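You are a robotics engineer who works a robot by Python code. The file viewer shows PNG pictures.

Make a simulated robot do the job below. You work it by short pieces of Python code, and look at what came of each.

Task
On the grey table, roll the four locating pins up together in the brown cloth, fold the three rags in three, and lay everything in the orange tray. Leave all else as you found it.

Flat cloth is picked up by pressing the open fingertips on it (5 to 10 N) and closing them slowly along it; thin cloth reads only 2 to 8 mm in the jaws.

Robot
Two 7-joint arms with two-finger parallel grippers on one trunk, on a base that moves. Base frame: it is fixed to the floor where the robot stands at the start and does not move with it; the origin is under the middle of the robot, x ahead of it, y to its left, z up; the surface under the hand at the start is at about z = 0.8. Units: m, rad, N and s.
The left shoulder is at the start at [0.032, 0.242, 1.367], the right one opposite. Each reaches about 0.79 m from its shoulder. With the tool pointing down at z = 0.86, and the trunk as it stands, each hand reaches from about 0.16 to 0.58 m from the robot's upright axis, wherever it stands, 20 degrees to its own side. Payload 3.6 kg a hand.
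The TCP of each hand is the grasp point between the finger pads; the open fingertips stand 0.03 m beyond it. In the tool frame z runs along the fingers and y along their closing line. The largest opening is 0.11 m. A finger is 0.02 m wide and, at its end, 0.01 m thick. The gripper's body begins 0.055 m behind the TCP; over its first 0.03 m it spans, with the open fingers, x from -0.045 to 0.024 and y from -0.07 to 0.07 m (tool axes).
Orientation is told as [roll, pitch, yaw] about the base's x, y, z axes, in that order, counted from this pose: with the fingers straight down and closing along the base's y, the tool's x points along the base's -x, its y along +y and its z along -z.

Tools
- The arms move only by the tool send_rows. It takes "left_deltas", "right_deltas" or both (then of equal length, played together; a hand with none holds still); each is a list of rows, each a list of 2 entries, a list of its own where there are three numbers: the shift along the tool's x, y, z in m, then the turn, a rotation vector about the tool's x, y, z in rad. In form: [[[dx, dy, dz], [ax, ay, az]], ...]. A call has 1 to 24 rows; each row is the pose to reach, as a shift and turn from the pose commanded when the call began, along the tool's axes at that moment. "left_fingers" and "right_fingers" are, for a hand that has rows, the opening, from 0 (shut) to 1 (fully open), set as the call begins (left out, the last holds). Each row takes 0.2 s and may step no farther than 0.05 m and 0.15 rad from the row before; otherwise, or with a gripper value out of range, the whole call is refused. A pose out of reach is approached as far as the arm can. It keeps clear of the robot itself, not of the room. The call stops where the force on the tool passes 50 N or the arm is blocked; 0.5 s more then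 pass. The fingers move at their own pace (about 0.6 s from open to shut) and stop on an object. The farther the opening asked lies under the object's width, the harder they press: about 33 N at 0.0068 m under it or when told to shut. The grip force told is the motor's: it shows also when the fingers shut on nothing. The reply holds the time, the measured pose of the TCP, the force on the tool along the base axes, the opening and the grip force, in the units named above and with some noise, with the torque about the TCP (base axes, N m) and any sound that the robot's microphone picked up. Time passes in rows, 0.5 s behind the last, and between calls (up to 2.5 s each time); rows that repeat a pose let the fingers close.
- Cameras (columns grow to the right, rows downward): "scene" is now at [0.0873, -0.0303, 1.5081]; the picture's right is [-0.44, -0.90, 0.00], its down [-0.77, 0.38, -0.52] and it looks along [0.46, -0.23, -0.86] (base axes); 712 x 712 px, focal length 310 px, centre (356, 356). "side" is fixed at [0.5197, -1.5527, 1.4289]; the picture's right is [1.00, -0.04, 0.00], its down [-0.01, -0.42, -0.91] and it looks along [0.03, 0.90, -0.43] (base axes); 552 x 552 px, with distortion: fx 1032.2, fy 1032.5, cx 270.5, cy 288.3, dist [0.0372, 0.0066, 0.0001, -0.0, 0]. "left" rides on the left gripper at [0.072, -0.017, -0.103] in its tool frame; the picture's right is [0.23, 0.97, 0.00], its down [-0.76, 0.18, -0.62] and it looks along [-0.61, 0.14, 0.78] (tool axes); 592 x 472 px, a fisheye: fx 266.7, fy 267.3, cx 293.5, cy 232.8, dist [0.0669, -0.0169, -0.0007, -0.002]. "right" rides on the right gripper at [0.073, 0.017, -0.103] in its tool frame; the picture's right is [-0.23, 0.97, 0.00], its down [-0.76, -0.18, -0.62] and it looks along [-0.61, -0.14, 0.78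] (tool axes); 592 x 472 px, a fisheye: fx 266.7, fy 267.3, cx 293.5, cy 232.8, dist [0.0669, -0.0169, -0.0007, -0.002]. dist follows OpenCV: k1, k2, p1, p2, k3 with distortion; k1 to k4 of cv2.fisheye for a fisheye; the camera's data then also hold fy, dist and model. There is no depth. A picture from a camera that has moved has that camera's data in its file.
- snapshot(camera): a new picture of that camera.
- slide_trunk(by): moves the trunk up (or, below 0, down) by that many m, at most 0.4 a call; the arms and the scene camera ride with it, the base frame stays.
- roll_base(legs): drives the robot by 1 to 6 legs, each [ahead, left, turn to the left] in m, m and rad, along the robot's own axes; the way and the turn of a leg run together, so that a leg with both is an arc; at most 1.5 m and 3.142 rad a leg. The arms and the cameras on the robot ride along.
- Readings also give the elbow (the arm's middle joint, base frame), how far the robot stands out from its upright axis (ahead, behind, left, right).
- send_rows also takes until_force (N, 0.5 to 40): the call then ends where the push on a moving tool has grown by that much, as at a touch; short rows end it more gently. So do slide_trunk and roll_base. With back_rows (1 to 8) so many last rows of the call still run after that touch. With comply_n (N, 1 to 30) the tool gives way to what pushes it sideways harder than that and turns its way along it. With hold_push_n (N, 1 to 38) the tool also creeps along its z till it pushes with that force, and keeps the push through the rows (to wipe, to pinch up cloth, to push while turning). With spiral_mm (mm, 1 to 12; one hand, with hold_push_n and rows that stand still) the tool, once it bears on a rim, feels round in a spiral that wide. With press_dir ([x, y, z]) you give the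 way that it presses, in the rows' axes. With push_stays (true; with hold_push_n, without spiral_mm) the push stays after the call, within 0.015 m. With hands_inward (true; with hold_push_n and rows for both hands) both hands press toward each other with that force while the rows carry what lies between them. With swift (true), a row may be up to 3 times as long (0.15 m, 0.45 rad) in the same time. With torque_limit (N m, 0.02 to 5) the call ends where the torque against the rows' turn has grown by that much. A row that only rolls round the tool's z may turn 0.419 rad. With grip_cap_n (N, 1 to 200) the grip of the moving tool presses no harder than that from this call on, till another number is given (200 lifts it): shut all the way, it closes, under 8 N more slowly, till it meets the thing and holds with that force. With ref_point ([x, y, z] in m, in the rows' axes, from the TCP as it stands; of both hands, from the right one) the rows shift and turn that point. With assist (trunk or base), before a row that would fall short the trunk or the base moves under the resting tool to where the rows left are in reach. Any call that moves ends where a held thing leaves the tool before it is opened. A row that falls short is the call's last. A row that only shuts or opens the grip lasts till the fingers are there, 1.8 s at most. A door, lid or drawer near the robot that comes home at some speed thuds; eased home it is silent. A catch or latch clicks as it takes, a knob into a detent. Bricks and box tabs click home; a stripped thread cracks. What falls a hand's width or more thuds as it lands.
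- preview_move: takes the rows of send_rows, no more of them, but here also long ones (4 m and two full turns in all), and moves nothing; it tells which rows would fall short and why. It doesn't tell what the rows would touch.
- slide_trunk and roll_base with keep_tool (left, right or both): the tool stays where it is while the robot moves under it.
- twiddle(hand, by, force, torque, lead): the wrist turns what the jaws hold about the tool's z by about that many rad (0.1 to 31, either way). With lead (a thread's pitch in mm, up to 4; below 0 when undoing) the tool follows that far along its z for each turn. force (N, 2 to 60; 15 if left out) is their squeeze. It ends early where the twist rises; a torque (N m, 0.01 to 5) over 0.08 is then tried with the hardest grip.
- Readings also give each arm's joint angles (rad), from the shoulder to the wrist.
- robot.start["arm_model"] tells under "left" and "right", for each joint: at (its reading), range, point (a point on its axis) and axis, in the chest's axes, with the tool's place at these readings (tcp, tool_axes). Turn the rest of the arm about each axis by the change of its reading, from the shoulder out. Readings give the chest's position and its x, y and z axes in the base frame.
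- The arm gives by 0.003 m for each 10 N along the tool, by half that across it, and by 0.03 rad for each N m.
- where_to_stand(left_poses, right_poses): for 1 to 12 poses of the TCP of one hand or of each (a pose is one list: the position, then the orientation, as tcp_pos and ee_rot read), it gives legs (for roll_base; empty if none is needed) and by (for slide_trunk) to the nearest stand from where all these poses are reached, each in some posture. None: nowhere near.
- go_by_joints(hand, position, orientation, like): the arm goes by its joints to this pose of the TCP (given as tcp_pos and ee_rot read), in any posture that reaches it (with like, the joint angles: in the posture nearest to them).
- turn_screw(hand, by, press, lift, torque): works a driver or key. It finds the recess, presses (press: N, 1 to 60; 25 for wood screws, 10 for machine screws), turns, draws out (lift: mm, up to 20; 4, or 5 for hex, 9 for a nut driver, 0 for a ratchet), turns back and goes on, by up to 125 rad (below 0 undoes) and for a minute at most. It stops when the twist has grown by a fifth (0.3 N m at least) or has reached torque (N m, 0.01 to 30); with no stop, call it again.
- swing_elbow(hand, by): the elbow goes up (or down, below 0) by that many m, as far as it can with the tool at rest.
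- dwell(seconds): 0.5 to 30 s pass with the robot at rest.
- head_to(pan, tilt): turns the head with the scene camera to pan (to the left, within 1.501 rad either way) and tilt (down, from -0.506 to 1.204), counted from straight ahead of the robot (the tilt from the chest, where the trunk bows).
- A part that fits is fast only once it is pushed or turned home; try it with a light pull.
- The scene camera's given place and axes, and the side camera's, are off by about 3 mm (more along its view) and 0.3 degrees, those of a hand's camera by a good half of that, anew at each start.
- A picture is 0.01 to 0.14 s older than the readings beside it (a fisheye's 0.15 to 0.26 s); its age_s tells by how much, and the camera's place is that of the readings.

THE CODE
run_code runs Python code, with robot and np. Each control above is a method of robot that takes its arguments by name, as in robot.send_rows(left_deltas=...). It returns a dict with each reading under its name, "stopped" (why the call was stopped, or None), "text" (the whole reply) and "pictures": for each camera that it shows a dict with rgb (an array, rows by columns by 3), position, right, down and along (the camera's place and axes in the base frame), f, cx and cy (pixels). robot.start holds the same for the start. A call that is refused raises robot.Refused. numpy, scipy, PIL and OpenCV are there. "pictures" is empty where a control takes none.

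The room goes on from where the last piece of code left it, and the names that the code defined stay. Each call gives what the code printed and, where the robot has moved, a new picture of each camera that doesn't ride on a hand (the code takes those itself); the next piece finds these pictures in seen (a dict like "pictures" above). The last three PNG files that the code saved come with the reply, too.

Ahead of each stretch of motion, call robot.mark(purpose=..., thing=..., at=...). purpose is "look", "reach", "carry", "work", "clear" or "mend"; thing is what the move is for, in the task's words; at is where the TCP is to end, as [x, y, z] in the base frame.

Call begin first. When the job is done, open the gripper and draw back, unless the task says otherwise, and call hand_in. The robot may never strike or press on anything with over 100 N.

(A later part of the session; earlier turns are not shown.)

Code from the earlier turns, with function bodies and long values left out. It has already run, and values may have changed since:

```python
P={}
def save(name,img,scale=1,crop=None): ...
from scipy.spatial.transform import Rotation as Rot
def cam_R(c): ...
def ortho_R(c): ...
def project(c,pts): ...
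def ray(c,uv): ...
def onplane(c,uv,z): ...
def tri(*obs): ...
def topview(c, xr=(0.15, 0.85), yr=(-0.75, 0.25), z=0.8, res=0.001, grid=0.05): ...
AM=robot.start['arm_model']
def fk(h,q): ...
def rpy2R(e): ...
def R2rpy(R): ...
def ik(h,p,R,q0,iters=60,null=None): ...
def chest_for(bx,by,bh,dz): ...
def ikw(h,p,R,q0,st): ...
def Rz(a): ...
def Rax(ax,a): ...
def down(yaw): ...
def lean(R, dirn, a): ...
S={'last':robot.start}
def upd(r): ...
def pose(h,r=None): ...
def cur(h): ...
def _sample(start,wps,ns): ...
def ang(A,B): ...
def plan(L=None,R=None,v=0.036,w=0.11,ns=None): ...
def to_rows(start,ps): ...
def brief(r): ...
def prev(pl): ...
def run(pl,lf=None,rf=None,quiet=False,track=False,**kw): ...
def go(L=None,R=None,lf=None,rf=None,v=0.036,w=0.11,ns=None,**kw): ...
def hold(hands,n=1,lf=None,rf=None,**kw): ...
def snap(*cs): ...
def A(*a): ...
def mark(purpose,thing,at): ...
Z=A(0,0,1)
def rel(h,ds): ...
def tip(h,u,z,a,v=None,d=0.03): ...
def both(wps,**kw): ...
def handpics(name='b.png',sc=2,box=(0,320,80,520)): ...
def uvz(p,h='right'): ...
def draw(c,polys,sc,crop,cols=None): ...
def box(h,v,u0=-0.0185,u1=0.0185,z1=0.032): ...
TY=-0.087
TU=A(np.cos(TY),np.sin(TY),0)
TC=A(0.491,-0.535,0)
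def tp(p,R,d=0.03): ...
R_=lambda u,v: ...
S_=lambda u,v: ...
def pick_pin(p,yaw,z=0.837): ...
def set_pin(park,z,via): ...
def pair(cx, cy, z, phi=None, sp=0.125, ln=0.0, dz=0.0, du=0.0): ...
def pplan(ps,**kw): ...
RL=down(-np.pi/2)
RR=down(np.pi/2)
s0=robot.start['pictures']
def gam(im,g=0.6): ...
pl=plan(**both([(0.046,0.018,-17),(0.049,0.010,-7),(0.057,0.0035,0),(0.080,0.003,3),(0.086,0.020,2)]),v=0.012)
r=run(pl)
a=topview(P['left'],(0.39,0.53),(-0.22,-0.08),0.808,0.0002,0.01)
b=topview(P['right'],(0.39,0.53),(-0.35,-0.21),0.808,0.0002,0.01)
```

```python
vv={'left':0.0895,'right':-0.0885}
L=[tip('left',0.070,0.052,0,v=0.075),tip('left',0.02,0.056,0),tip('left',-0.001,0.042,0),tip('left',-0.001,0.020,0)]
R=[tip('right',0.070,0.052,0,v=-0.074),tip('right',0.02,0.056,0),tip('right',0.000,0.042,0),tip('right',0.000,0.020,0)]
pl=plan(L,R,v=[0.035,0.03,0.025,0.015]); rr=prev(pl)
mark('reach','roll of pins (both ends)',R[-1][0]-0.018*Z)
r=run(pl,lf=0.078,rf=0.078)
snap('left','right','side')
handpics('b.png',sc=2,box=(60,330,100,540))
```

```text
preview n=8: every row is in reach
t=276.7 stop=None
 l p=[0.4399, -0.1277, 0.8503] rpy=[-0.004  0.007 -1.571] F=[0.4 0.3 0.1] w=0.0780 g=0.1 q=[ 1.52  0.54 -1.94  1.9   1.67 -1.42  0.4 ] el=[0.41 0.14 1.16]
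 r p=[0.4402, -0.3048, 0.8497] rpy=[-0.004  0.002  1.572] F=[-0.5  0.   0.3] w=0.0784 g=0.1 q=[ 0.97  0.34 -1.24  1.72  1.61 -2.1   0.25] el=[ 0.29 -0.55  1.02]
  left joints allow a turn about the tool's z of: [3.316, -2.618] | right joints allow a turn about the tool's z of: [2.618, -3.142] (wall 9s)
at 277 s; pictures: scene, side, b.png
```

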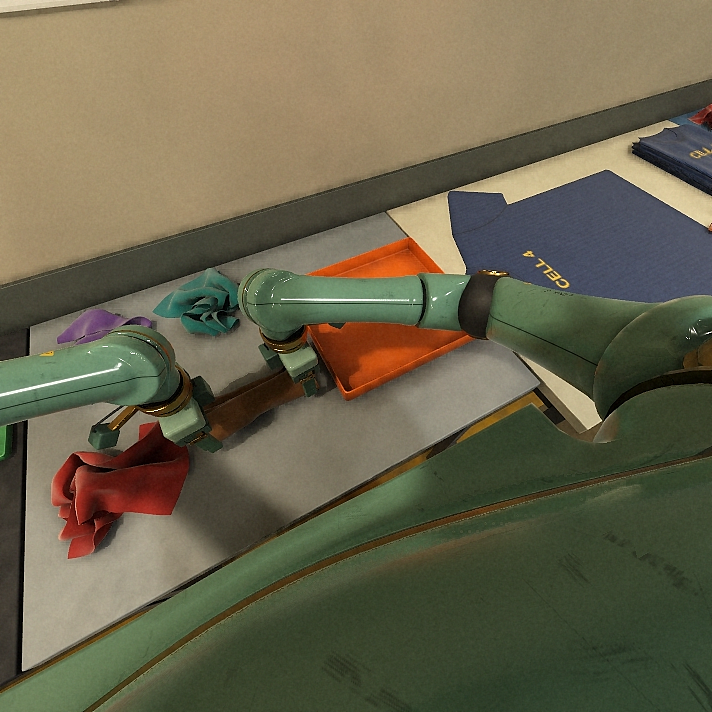

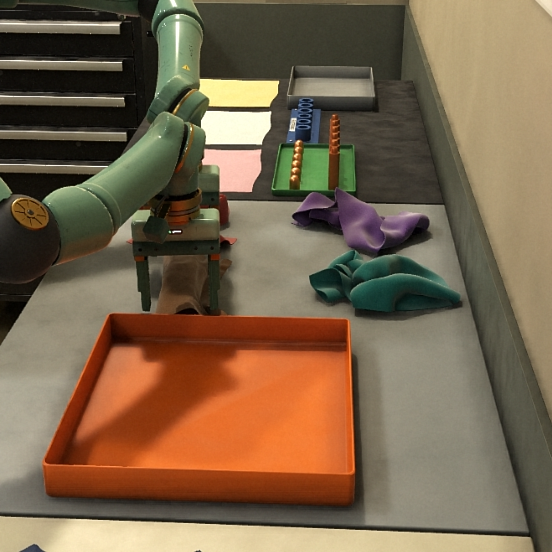

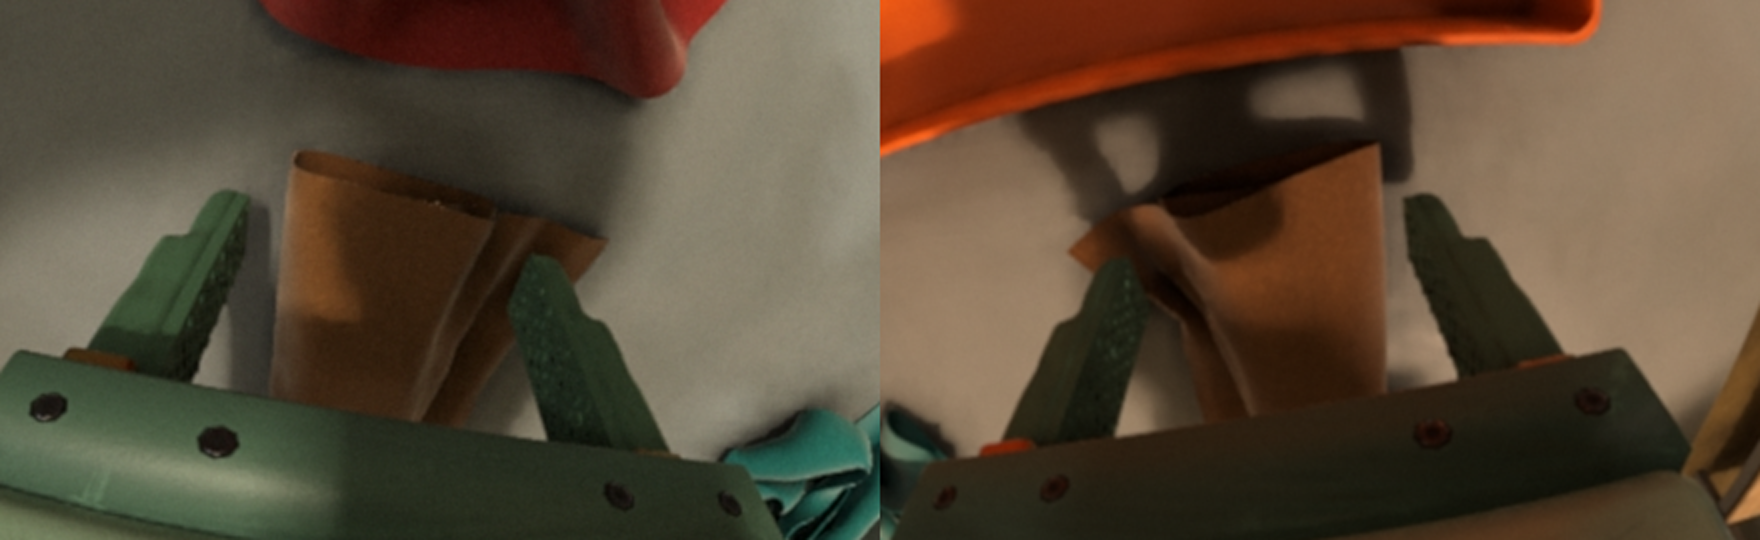

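```python
go(L=[(A(0.4395,-0.1275,0.8312),RL)],R=[(A(0.440,-0.305,0.8322),RR)],v=0.008)
mark('work','roll of pins (grip both ends)',A(0.44,-0.305,0.832))
r=hold(('left','right'),2,lf=0,rf=0,grip_cap_n=7.5)
snap('left','right','side')
handpics('b.png',sc=2,box=(60,330,100,540))
save('c.png',P['side']['rgb'],6,crop=(110,210,260,335))
```

```text
t=277.7 stop=None
 l p=[0.4403, -0.1279, 0.8303] rpy=[-0.006  0.007 -1.571] F=[0.2 0.3 0.2] w=0.0780 g=0.1 q=[ 1.47  0.52 -1.95  1.85  1.62 -1.39  0.38] el=[0.41 0.13 1.14]
 r p=[0.4395, -0.3056, 0.8314] rpy=[-0.004  0.     1.571] F=[-0.2  0.   0.4] w=0.0784 g=0.2 q=[ 0.93  0.33 -1.24  1.68  1.55 -2.05  0.2 ] el=[ 0.28 -0.55  1.01]
  left joints allow a turn about the tool's z of: [3.316, -2.618] | right joints allow a turn about the tool's z of: [2.793, -3.142] (wall 14s)
t=283.8 stop=None
 l p=[0.44, -0.1279, 0.8311] rpy=[ 0.002  0.007 -1.571] F=[ 0.5 -0.4  1.4] w=0.0043 g=8.3 q=[ 1.47  0.52 -1.95  1.86  1.61 -1.39  0.38] el=[0.41 0.13 1.14]
 r p=[0.44, -0.3051, 0.8318] rpy=[-0.004  0.006  1.571] F=[-0.6  0.7  0.3] w=0.0055 g=8.5 q=[ 0.94  0.33 -1.24  1.68  1.55 -2.05  0.2 ] el=[ 0.28 -0.55  1.01]
  left joints allow a turn about the tool's z of: [3.316, -2.618] | right joints allow a turn about the tool's z of: [2.793, -3.142] (wall 146s)
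at 284 s; pictures: scene, side, b.png, c.png
```

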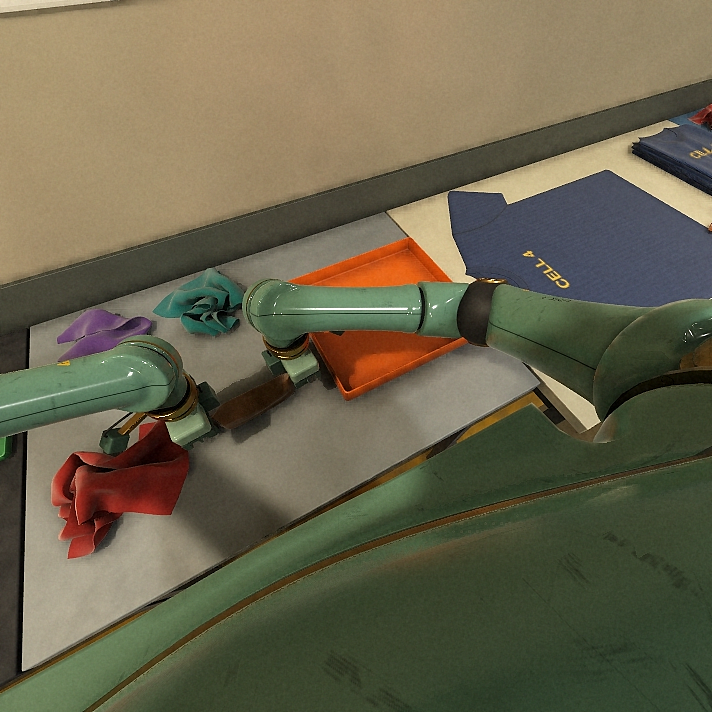

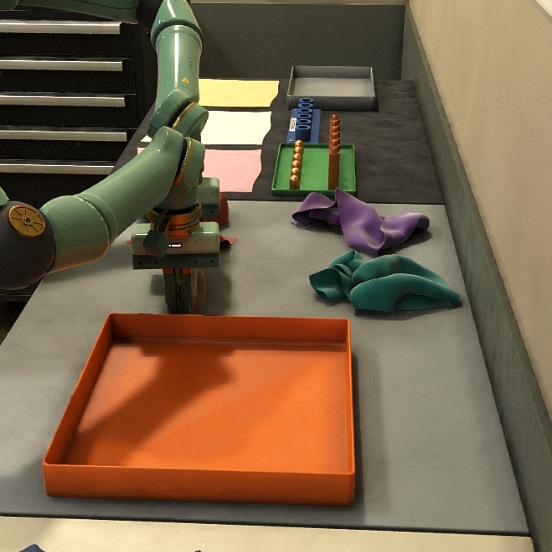

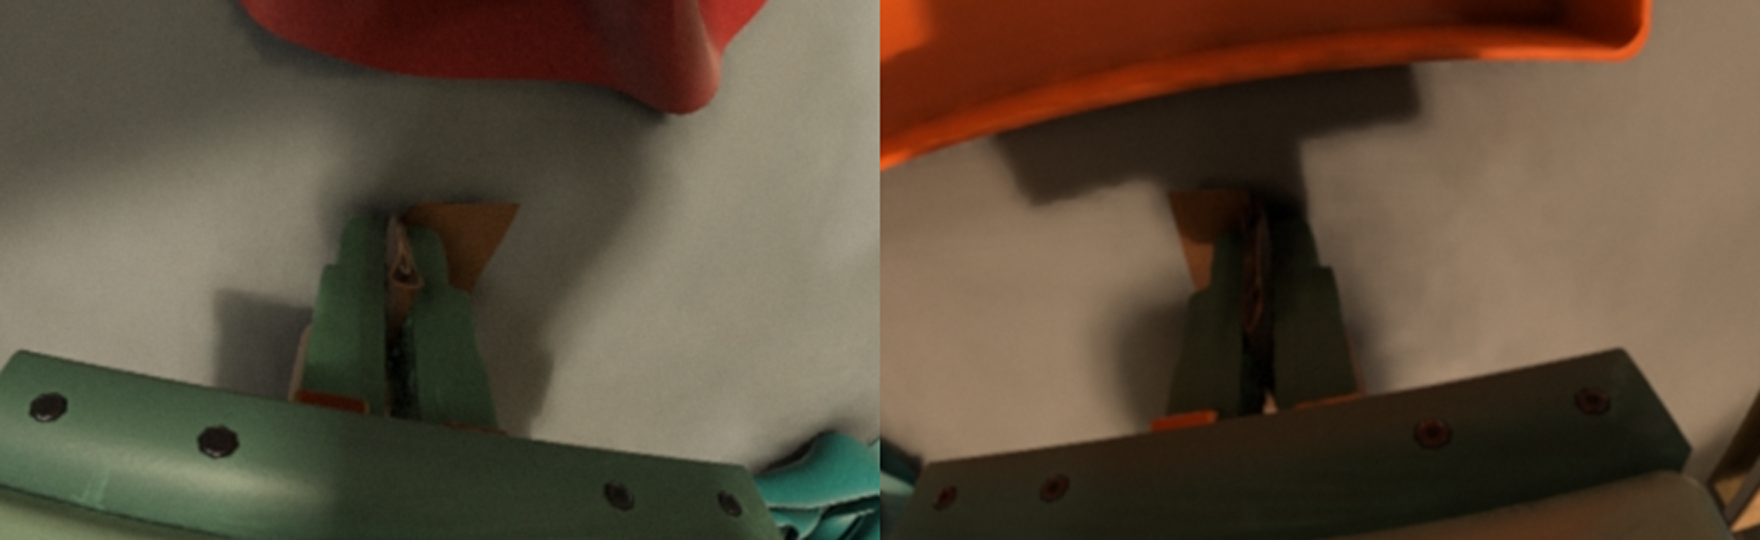

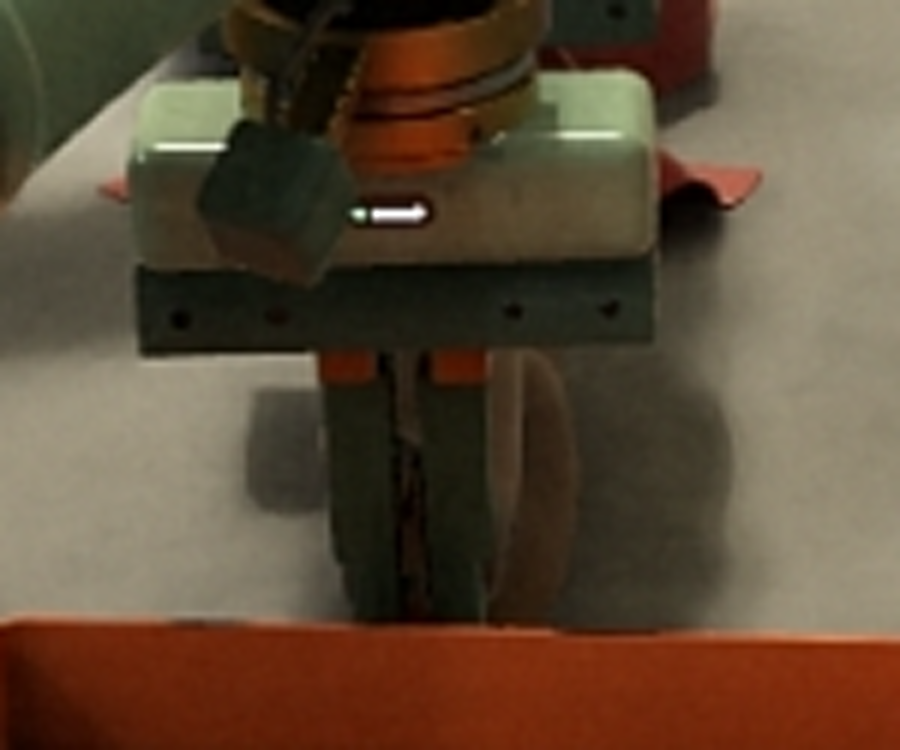

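```python
mark('carry','roll of pins',A(0.44,-0.305,0.857))
ds=[Z*z for z in (0.0003,0.001,0.004,0.009,0.015,0.021,0.025)]
r=run({h:rel(h,ds) for h in ('left','right')},lf=0,rf=0,grip_cap_n=200)
snap('left','right','side','scene')
handpics('b.png',sc=2,box=(60,330,100,540))
save('c.png',P['scene']['rgb'],6,crop=(170,330,350,470))
```

```text
t=285.6 stop=None
 l p=[0.4402, -0.1283, 0.8549] rpy=[ 0.     0.007 -1.571] F=[ 0.4 -2.1 -3.6] w=0.0039 g=33.6 q=[ 1.52  0.54 -1.94  1.91  1.67 -1.43  0.4 ] el=[0.41 0.13 1.16]
 r p=[0.4401, -0.3046, 0.8553] rpy=[-0.004  0.006  1.571] F=[-0.5  2.5 -3.5] w=0.0039 g=33.4 q=[ 0.97  0.33 -1.23  1.73  1.64 -2.13  0.28] el=[ 0.29 -0.55  1.02]
  left joints allow a turn about the tool's z of: [3.316, -2.618] | right joints allow a turn about the tool's z of: [2.618, -3.142] (wall 54s)
at 286 s; pictures: scene, side, b.png, c.png
```

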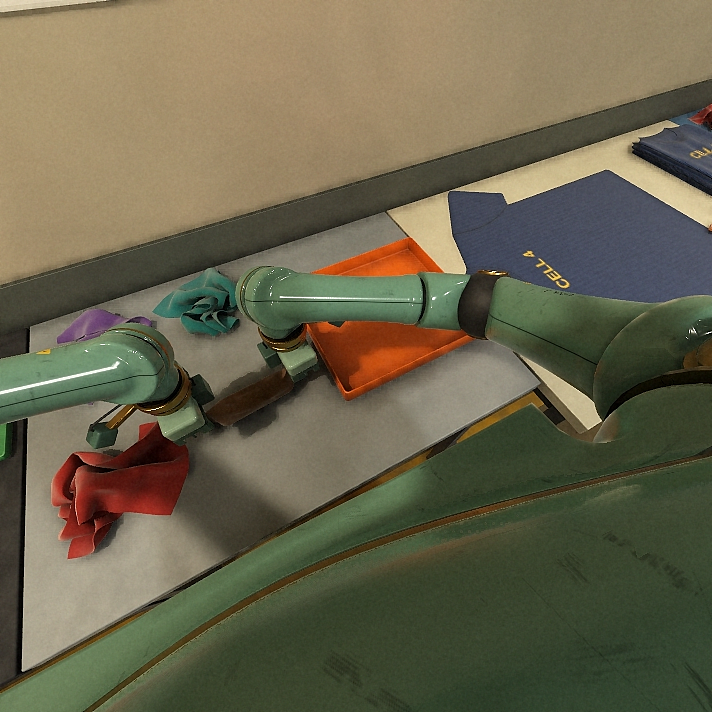

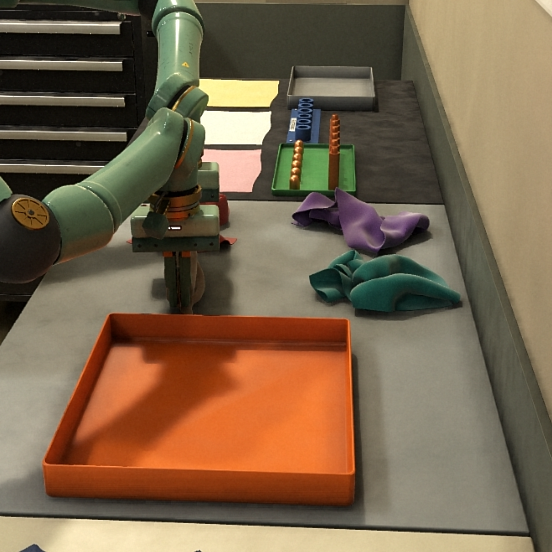

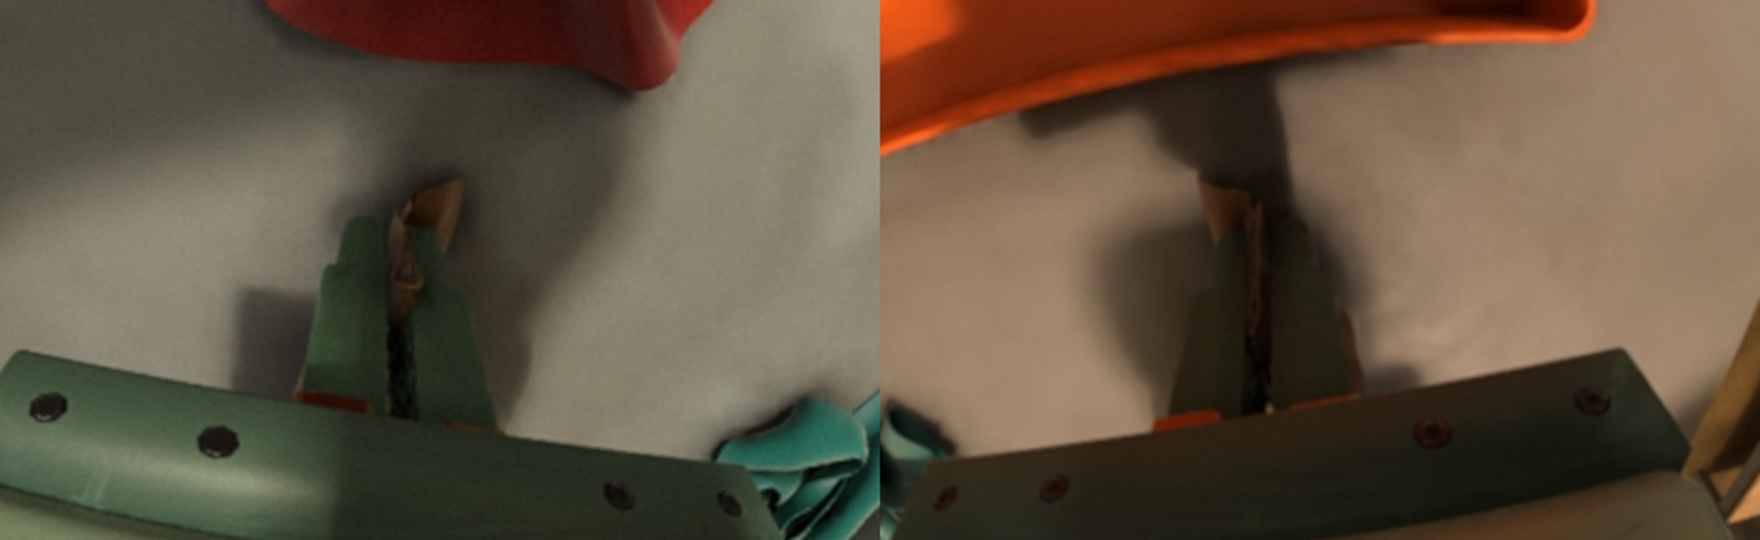

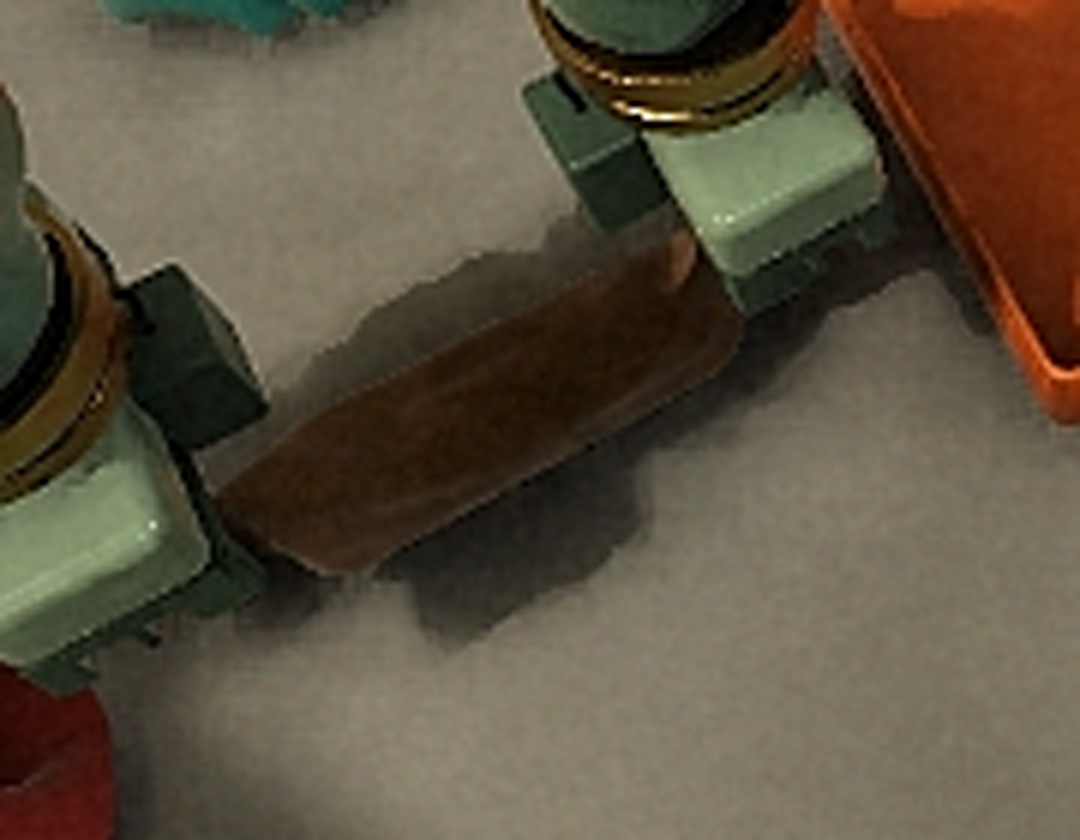

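```python
SP=0.177
def rp(cx,cy,z,phi): return pair(cx,cy,z,phi,sp=SP,dz=-0.0007)
pl=pplan([rp(0.447,-0.2165,0.855,-0.02),rp(0.485,-0.222,0.888,-0.087)],v=0.014)
rr=prev(pl); print(len(pl['left']))
mark('carry','roll of pins',pl['right'][-1][0])
r=run(pl)
snap('left','right','side','scene')
handpics('b.png',sc=2,box=(60,330,100,540))
save('c.png',P['side']['rgb'],6,crop=(140,190,290,335))
save('a.png',gam(P['scene']['rgb'],0.7),6,crop=(150,310,330,450))
```

```text
preview n=7: every row is in reach
7
t=287.5 stop=None
 l p=[0.4931, -0.1337, 0.9179] rpy=[-0.006 -0.005 -1.658] F=[ 0.1 -2.  -3.7] w=0.0039 g=33.5 q=[ 1.64  0.54 -1.85  1.79  1.91 -1.52  0.18] el=[0.42 0.13 1.19]
 r p=[0.4775, -0.3104, 0.9183] rpy=[ 0.004 -0.002  1.482] F=[-0.3  2.9 -3.3] w=0.0039 g=33.4 q=[ 1.15  0.32 -1.22  1.67  1.85 -2.2   0.39] el=[ 0.32 -0.55  1.07]
  left joints allow a turn about the tool's z of: [3.316, -3.142] | right joints allow a turn about the tool's z of: [2.793, -3.491] (wall 61s)
at 288 s; pictures: scene, side, b.png, c.png, a.png
```

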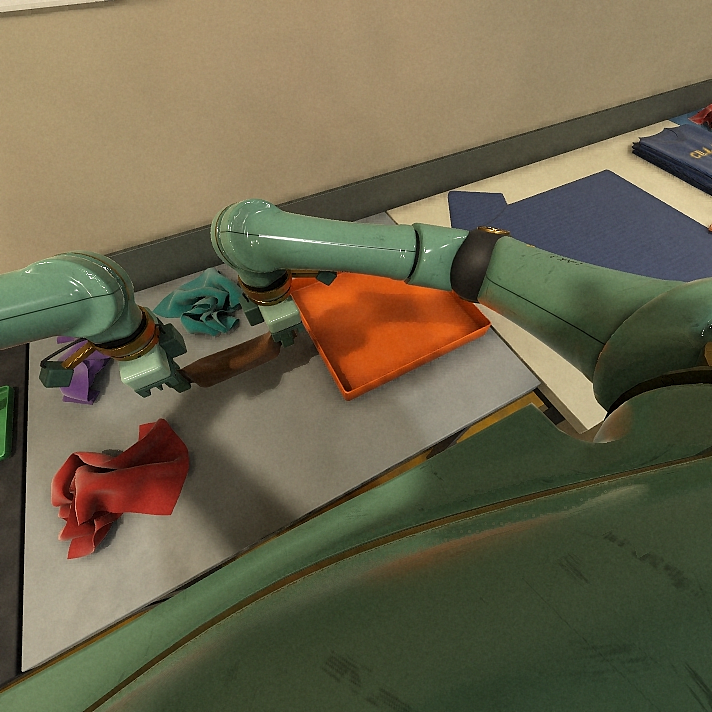

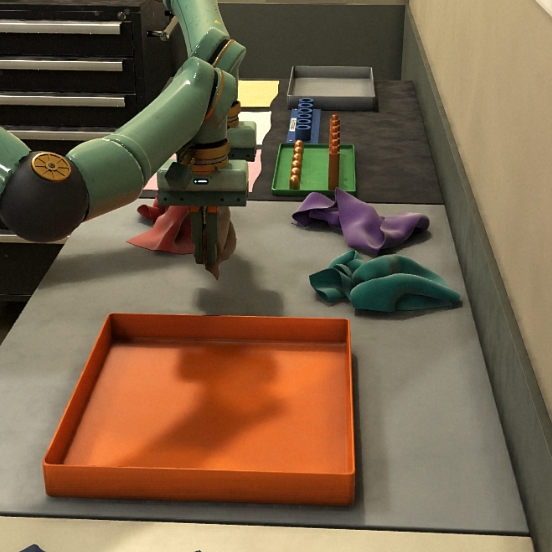

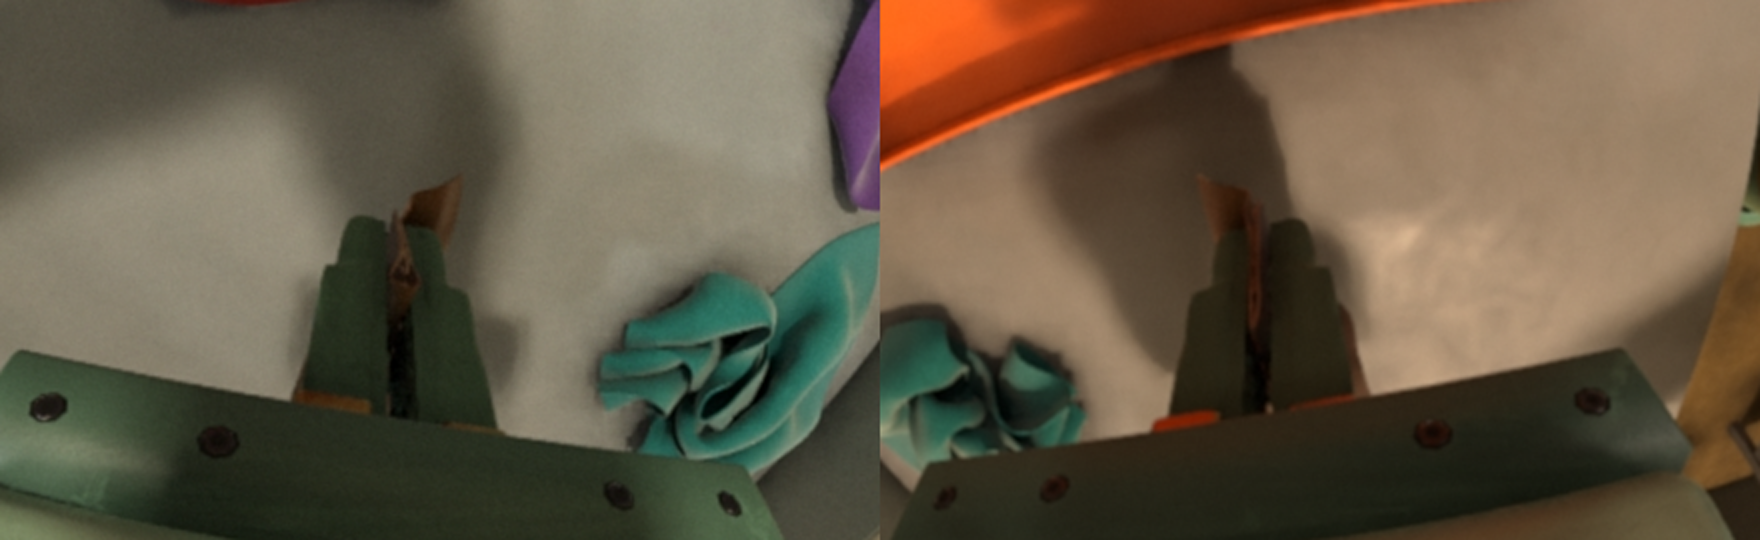

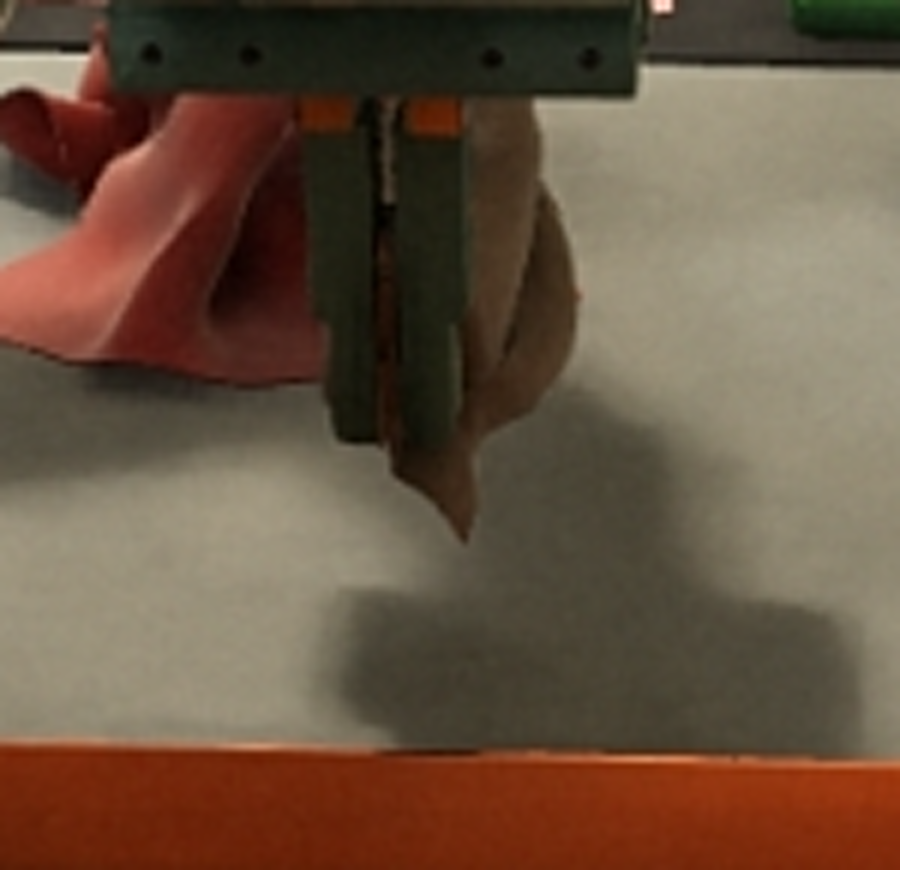

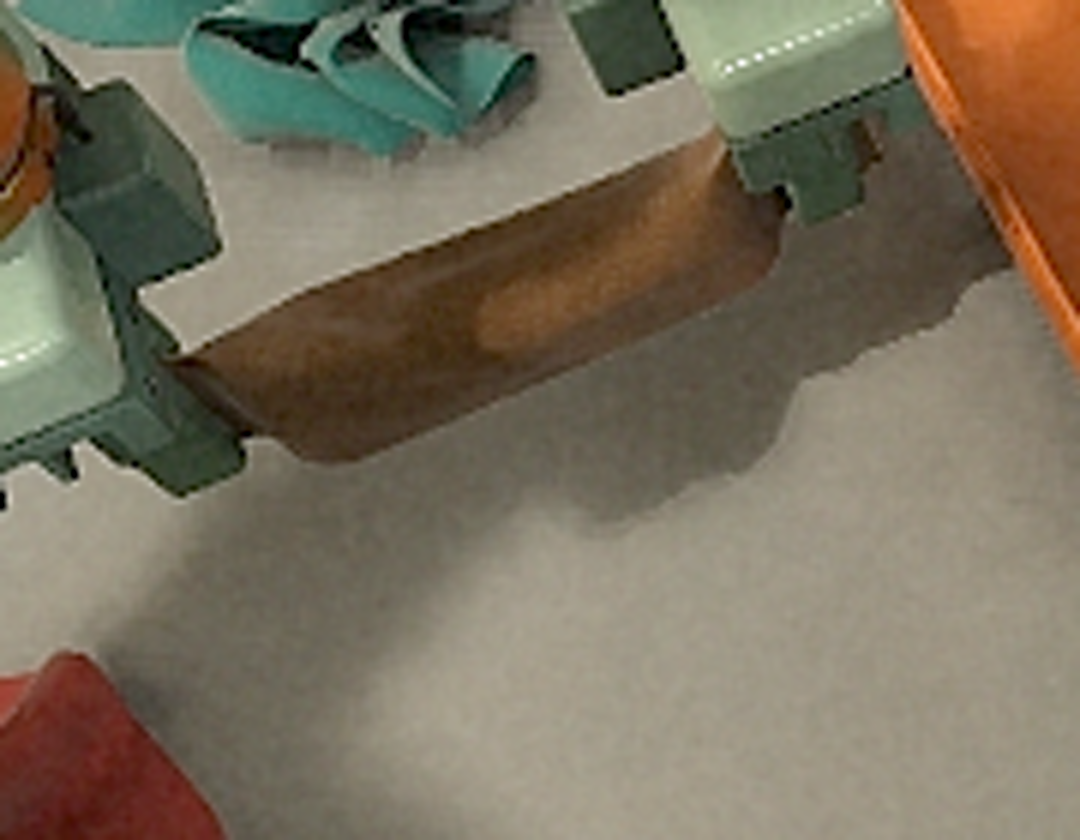

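```python
save('a.png',gam(P['scene']['rgb'],0.55),5,crop=(400,330,640,520))
save('b.png',np.hstack([gam(P['left']['rgb'],0.6),gam(P['right']['rgb'],0.6)]),1.6)
save('c.png',np.hstack([gam(s0['left']['rgb'],0.6),gam(s0['right']['rgb'],0.6)]),1.6)
print(robot.start['text'][:1500])
```

```text
clock: 0.0
left_tcp_pos: [0.3454, -0.0184, 1.056]
left_ee_rot: [0.003, 0.007, -0.002]
left_ft_force: [0.0, 0.0, 0.0]
left_moment: [0.0, 0.0, 0.0]
left_grip_width: 0.11
left_grasp_force: 0.1
left_joint angles: [1.086, 0.171, -1.408, 1.77, 1.826, -2.143, 2.26]
left_elbow: [0.3059, 0.266, 1.2161]
right_tcp_pos: [0.3796, -0.3219, 0.9938]
right_ee_rot: [0.009, 0.001, -0.004]
right_ft_force: [0.0, 0.0, 0.0]
right_moment: [0.0, 0.0, 0.0]
right_grip_width: 0.11
right_grasp_force: 0.0
right_joint angles: [0.297, -0.154, 0.4, 1.883, 1.583, 2.861, 1.368]
right_elbow: [0.1391, -0.205, 1.0749]
trunk travel left (down, up): [-0.481, 0.282]
robot x, y, heading: [0.002, -0.0001, 0.002]
stands out: [0.43, 0.28, 0.32, 0.4]
chest position: [0.0125, -0.0001, 1.3675]
chest axes: [[0.9994, 0.0, -0.0346], [0.0, 1.0, 0.0001], [0.0346, -0.0001, 0.9994]]
head pan, tilt: [-0.461, 1.028]
at 288 s; pictures: a.png, b.png, c.png
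```

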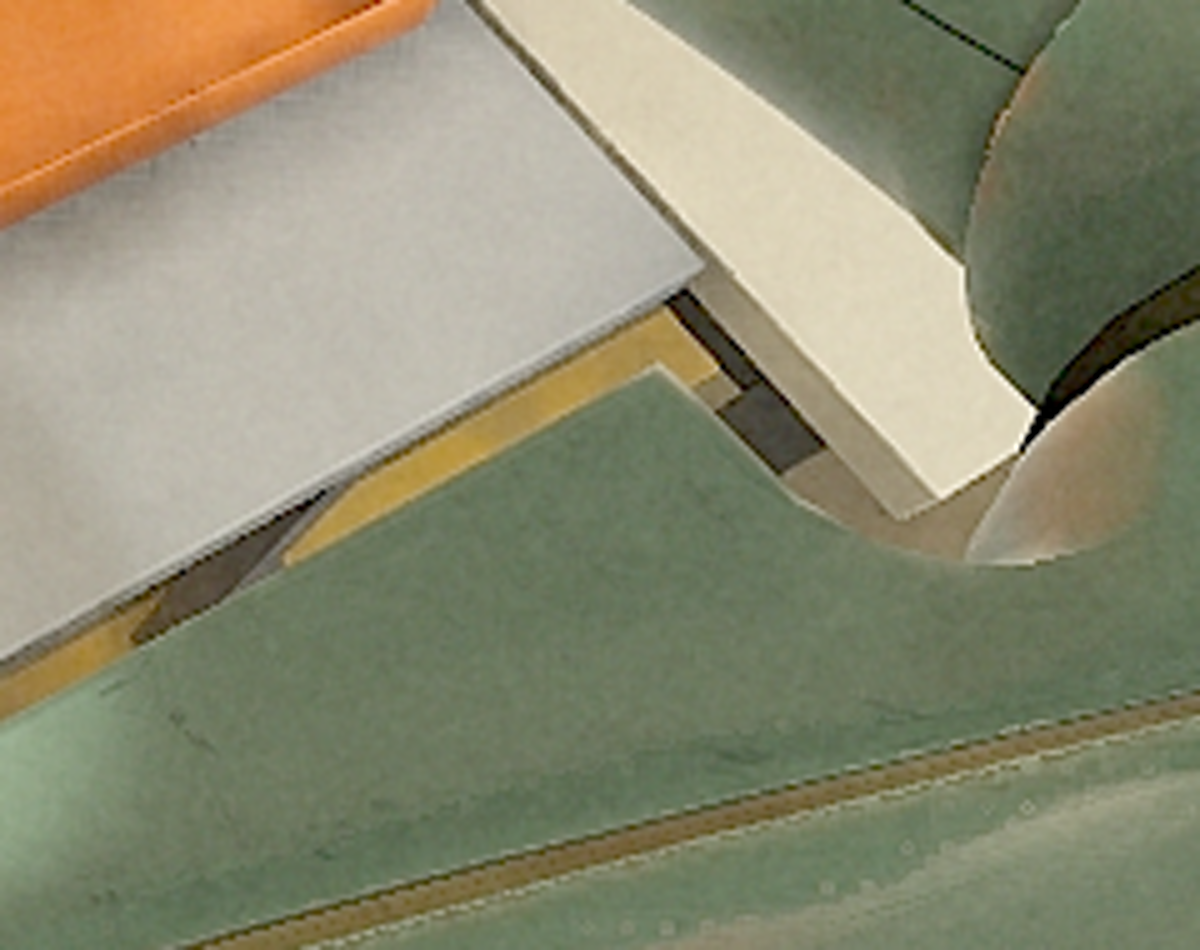

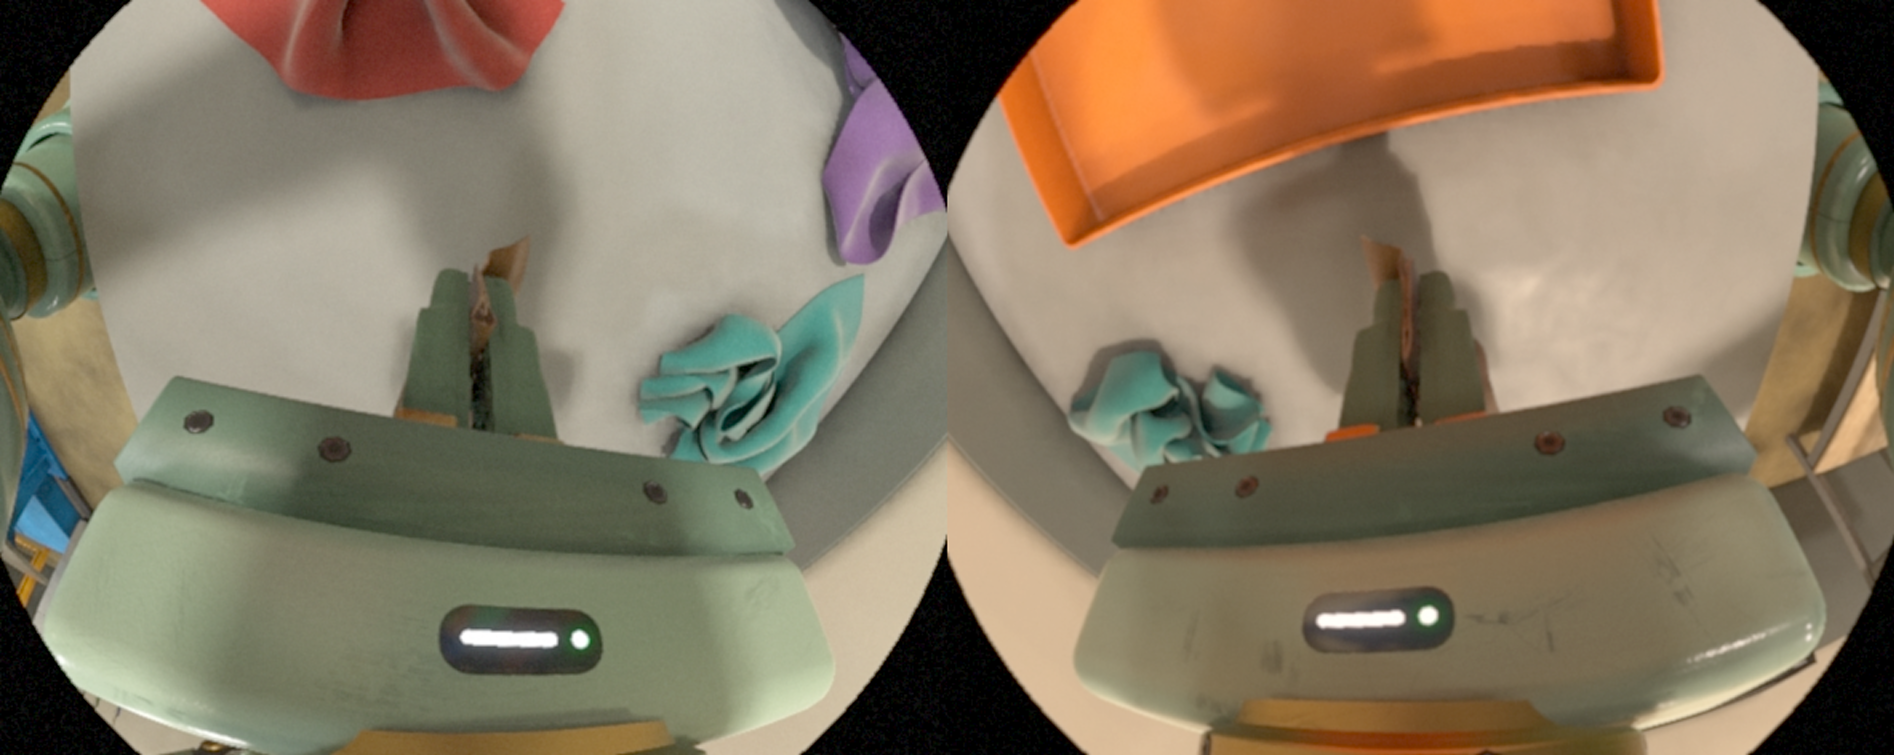

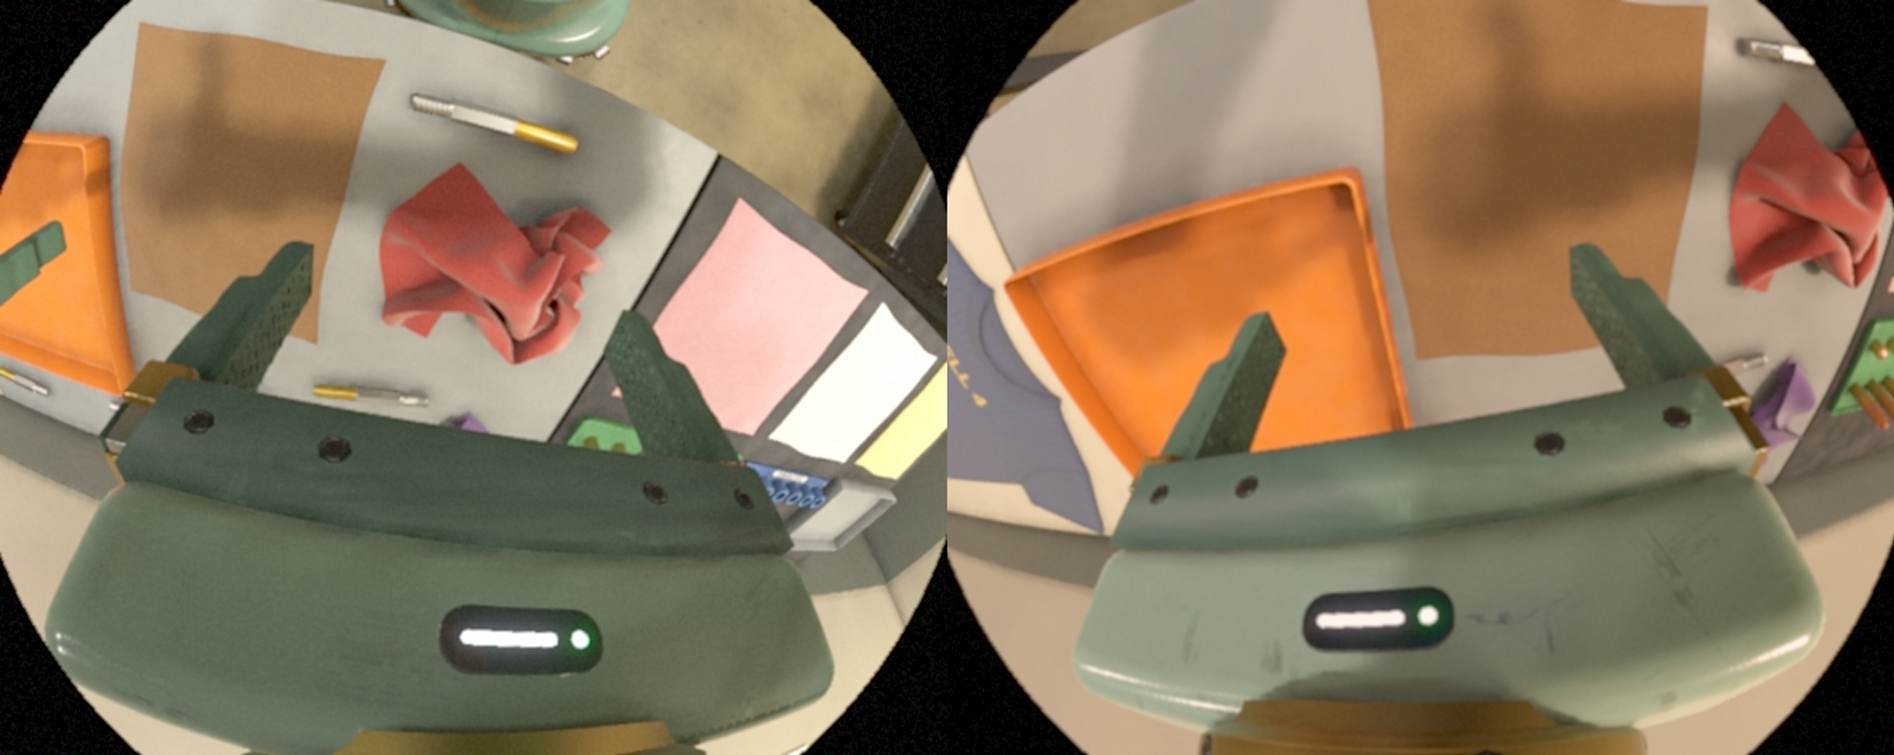

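```python
for nm,(px,py) in dict(legfoot1=(135,635),legfoot2=(235,590),nb1=(720,410),nb2=(785,470),nb3=(825,445),nb4=(760,385)).items():
    print(nm,[np.round(onplane(P['scene'],(400+px/5,330+py/5),z),3) for z in (0.0,0.05)])
print('nb corner',onplane(P['scene'],(400+940/5,330+495/5),0.8),'grey corner',onplane(P['scene'],(400+705/5,330+268/5),0.8))
save('a.png',gam(topview(P['scene'],(-0.1,0.6),(-1.5,0.3),0.0,0.0015,0.1),0.55),1)
save('b.png',gam(topview(s0['left'],(-0.3,0.5),(-0.6,0.6),0.15,0.0015,0.1),0.6),1)
```

```text
legfoot1 [array([ 0.254, -0.673,  0.   ]), array([ 0.251, -0.657,  0.05 ])]
legfoot2 [array([ 0.237, -0.77 ,  0.   ]), array([ 0.234, -0.75 ,  0.05 ])]
nb1 [array([ 0.12 , -1.255, -0.   ]), array([ 0.121, -1.218,  0.05 ])]
nb2 [array([ 0.05 , -1.258,  0.   ]), array([ 0.053, -1.221,  0.05 ])]
nb3 [array([ 0.045, -1.308,  0.   ]), array([ 0.049, -1.269,  0.05 ])]
nb4 [array([ 0.116, -1.306, -0.   ]), array([ 0.117, -1.267,  0.05 ])]
nb corner [ 0.075 -0.702  0.8  ] grey corner [ 0.183 -0.703  0.8  ]
at 288 s; pictures: a.png, b.png
```

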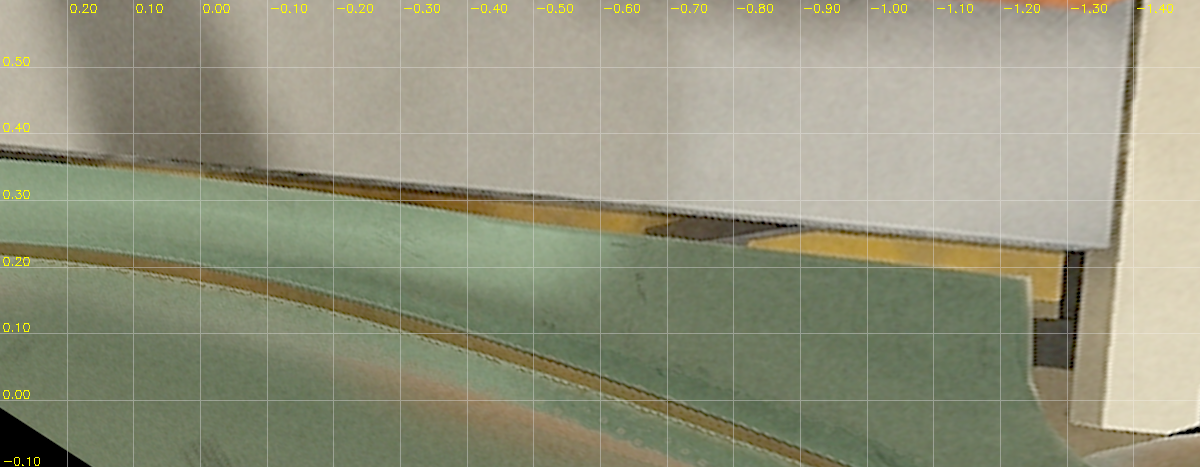

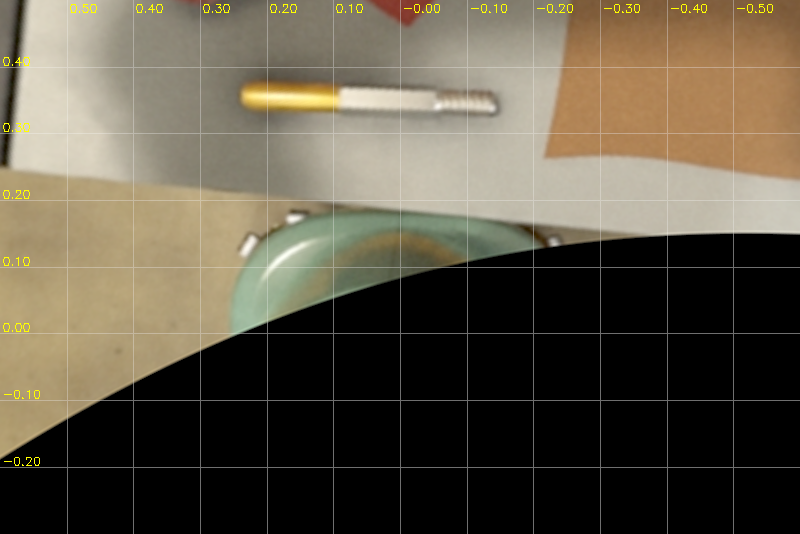

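```python
def chest_at(bx,by,bh):
    l=S['last']; b0=np.array(l['robot x, y, heading']); cp=np.array(l['chest position']); ca=np.array(l['chest axes']).T
    Rr=Rot.from_euler('z',bh-b0[2]).as_matrix()
    return Rr@(cp-A(b0[0],b0[1],0))+A(bx,by,0), Rr@ca
l=S['last']; print([k for k in l.keys()])
qL=np.array(l['left_joint angles']); qR=np.array(l['right_joint angles'])
for b in ((0.06,-0.35,-0.113),(0.07,-0.36,-0.113),(0.07,-0.36,-0.25)):
    st=chest_at(*b); print(b); ql,qr=qL.copy(),qR.copy()
    for u,z in ((0.03,0.888),(0.07,0.85),(0.1165,0.806),(0.1165,0.88)):
        c=TC[:2]+u*TU[:2]; pL_,pR_=rp(c[0],c[1],z,TY)
        ql,e1,el1=ikw('left',*pL_,ql,st); qr,e2,el2=ikw('right',*pR_,qr,st)
        print('  ',u,z,round(e1,4),np.round(ql,2),round(e2,4),np.round(qr,2))
print(np.round(np.array(AM['left']['range']),2).tolist())
```

```text
['stopped', 'text', 'clock', 'left_tcp_pos', 'left_ee_rot', 'left_ft_force', 'left_moment', 'left_grip_width', 'left_grasp_force', 'left_joint angles', 'left_elbow', 'right_tcp_pos', 'right_ee_rot', 'right_ft_force', 'right_moment', 'right_grip_width', 'right_grasp_force', 'right_joint angles', 'right_elbow', "left joints allow a turn about the tool's z of", "right joints allow a turn about the tool's z of", 'trunk travel left (down, up)', 'robot x, y, heading', 'stands out', 'chest position', 'chest axes', 'head pan, tilt', 'pictures']
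(0.06, -0.35, -0.113)
   0.03 0.888 0.0 [ 1.6  -0.   -1.81  1.29  2.01 -1.57  0.22] 0.0 [ 1.04  0.71 -1.02  1.75  1.86 -2.15  0.01]
   0.07 0.85 0.0 [ 1.5  -0.09 -1.79  0.99  1.97 -1.54  0.01] 0.0 [ 1.    0.58 -0.97  1.5   1.7  -2.07 -0.19]
   0.1165 0.806 0.0028 [ 1.34 -0.4  -1.71  0.16  1.94 -1.48 -0.5 ] 0.0 [ 1.01  0.41 -0.92  1.14  1.5  -1.92 -0.46]
   0.1165 0.88 0.0 [ 1.49 -0.2  -1.65  0.65  1.99 -1.67 -0.17] 0.0 [ 1.1   0.47 -0.9   1.28  1.71 -2.16 -0.26]
(0.07, -0.36, -0.113)
   0.03 0.888 0.0 [ 1.61  0.04 -1.82  1.37  2.   -1.56  0.26] 0.0 [ 1.04  0.72 -1.03  1.8   1.87 -2.16  0.06]
   0.07 0.85 0.0 [ 1.51 -0.03 -1.8   1.1   1.95 -1.53  0.07] 0.0 [ 0.99  0.59 -0.98  1.56  1.71 -2.08 -0.13]
   0.1165 0.806 0.0 [ 1.38 -0.23 -1.75  0.56  1.93 -1.49 -0.29] 0.0 [ 0.99  0.43 -0.93  1.21  1.51 -1.94 -0.4 ]
   0.1165 0.88 0.0 [ 1.52 -0.12 -1.72  0.82  2.02 -1.63 -0.1 ] 0.0 [ 1.09  0.48 -0.92  1.35  1.73 -2.17 -0.2 ]
(0.07, -0.36, -0.25)
   0.03 0.888 0.0 [ 1.64  0.23 -1.85  1.55  1.97 -1.52  0.38] 0.0 [ 1.1   0.5  -1.08  1.64  1.84 -2.2   0.  ]
   0.07 0.85 0.0 [ 1.54  0.18 -1.83  1.32  1.93 -1.49  0.2 ] 0.0 [ 1.06  0.37 -1.01  1.38  1.65 -2.1  -0.22]
   0.1165 0.806 0.0 [ 1.42  0.07 -1.79  0.95  1.9  -1.45 -0.07] 0.0 [ 1.08  0.2  -0.97  0.97  1.43 -1.89 -0.54]
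   0.1165 0.88 0.0 [ 1.56  0.14 -1.76  1.12  2.01 -1.58  0.06] 0.0 [ 1.15  0.24 -0.92  1.13  1.63 -2.16 -0.33]
[[-1.15, 2.97], [-0.4, 2.57], [-2.57, 2.57], [0.03, 2.51], [-2.86, 2.86], [-2.86, 2.86], [-3.0, 3.0]]
at 288 s; pictures: none, as the robot has not moved
```

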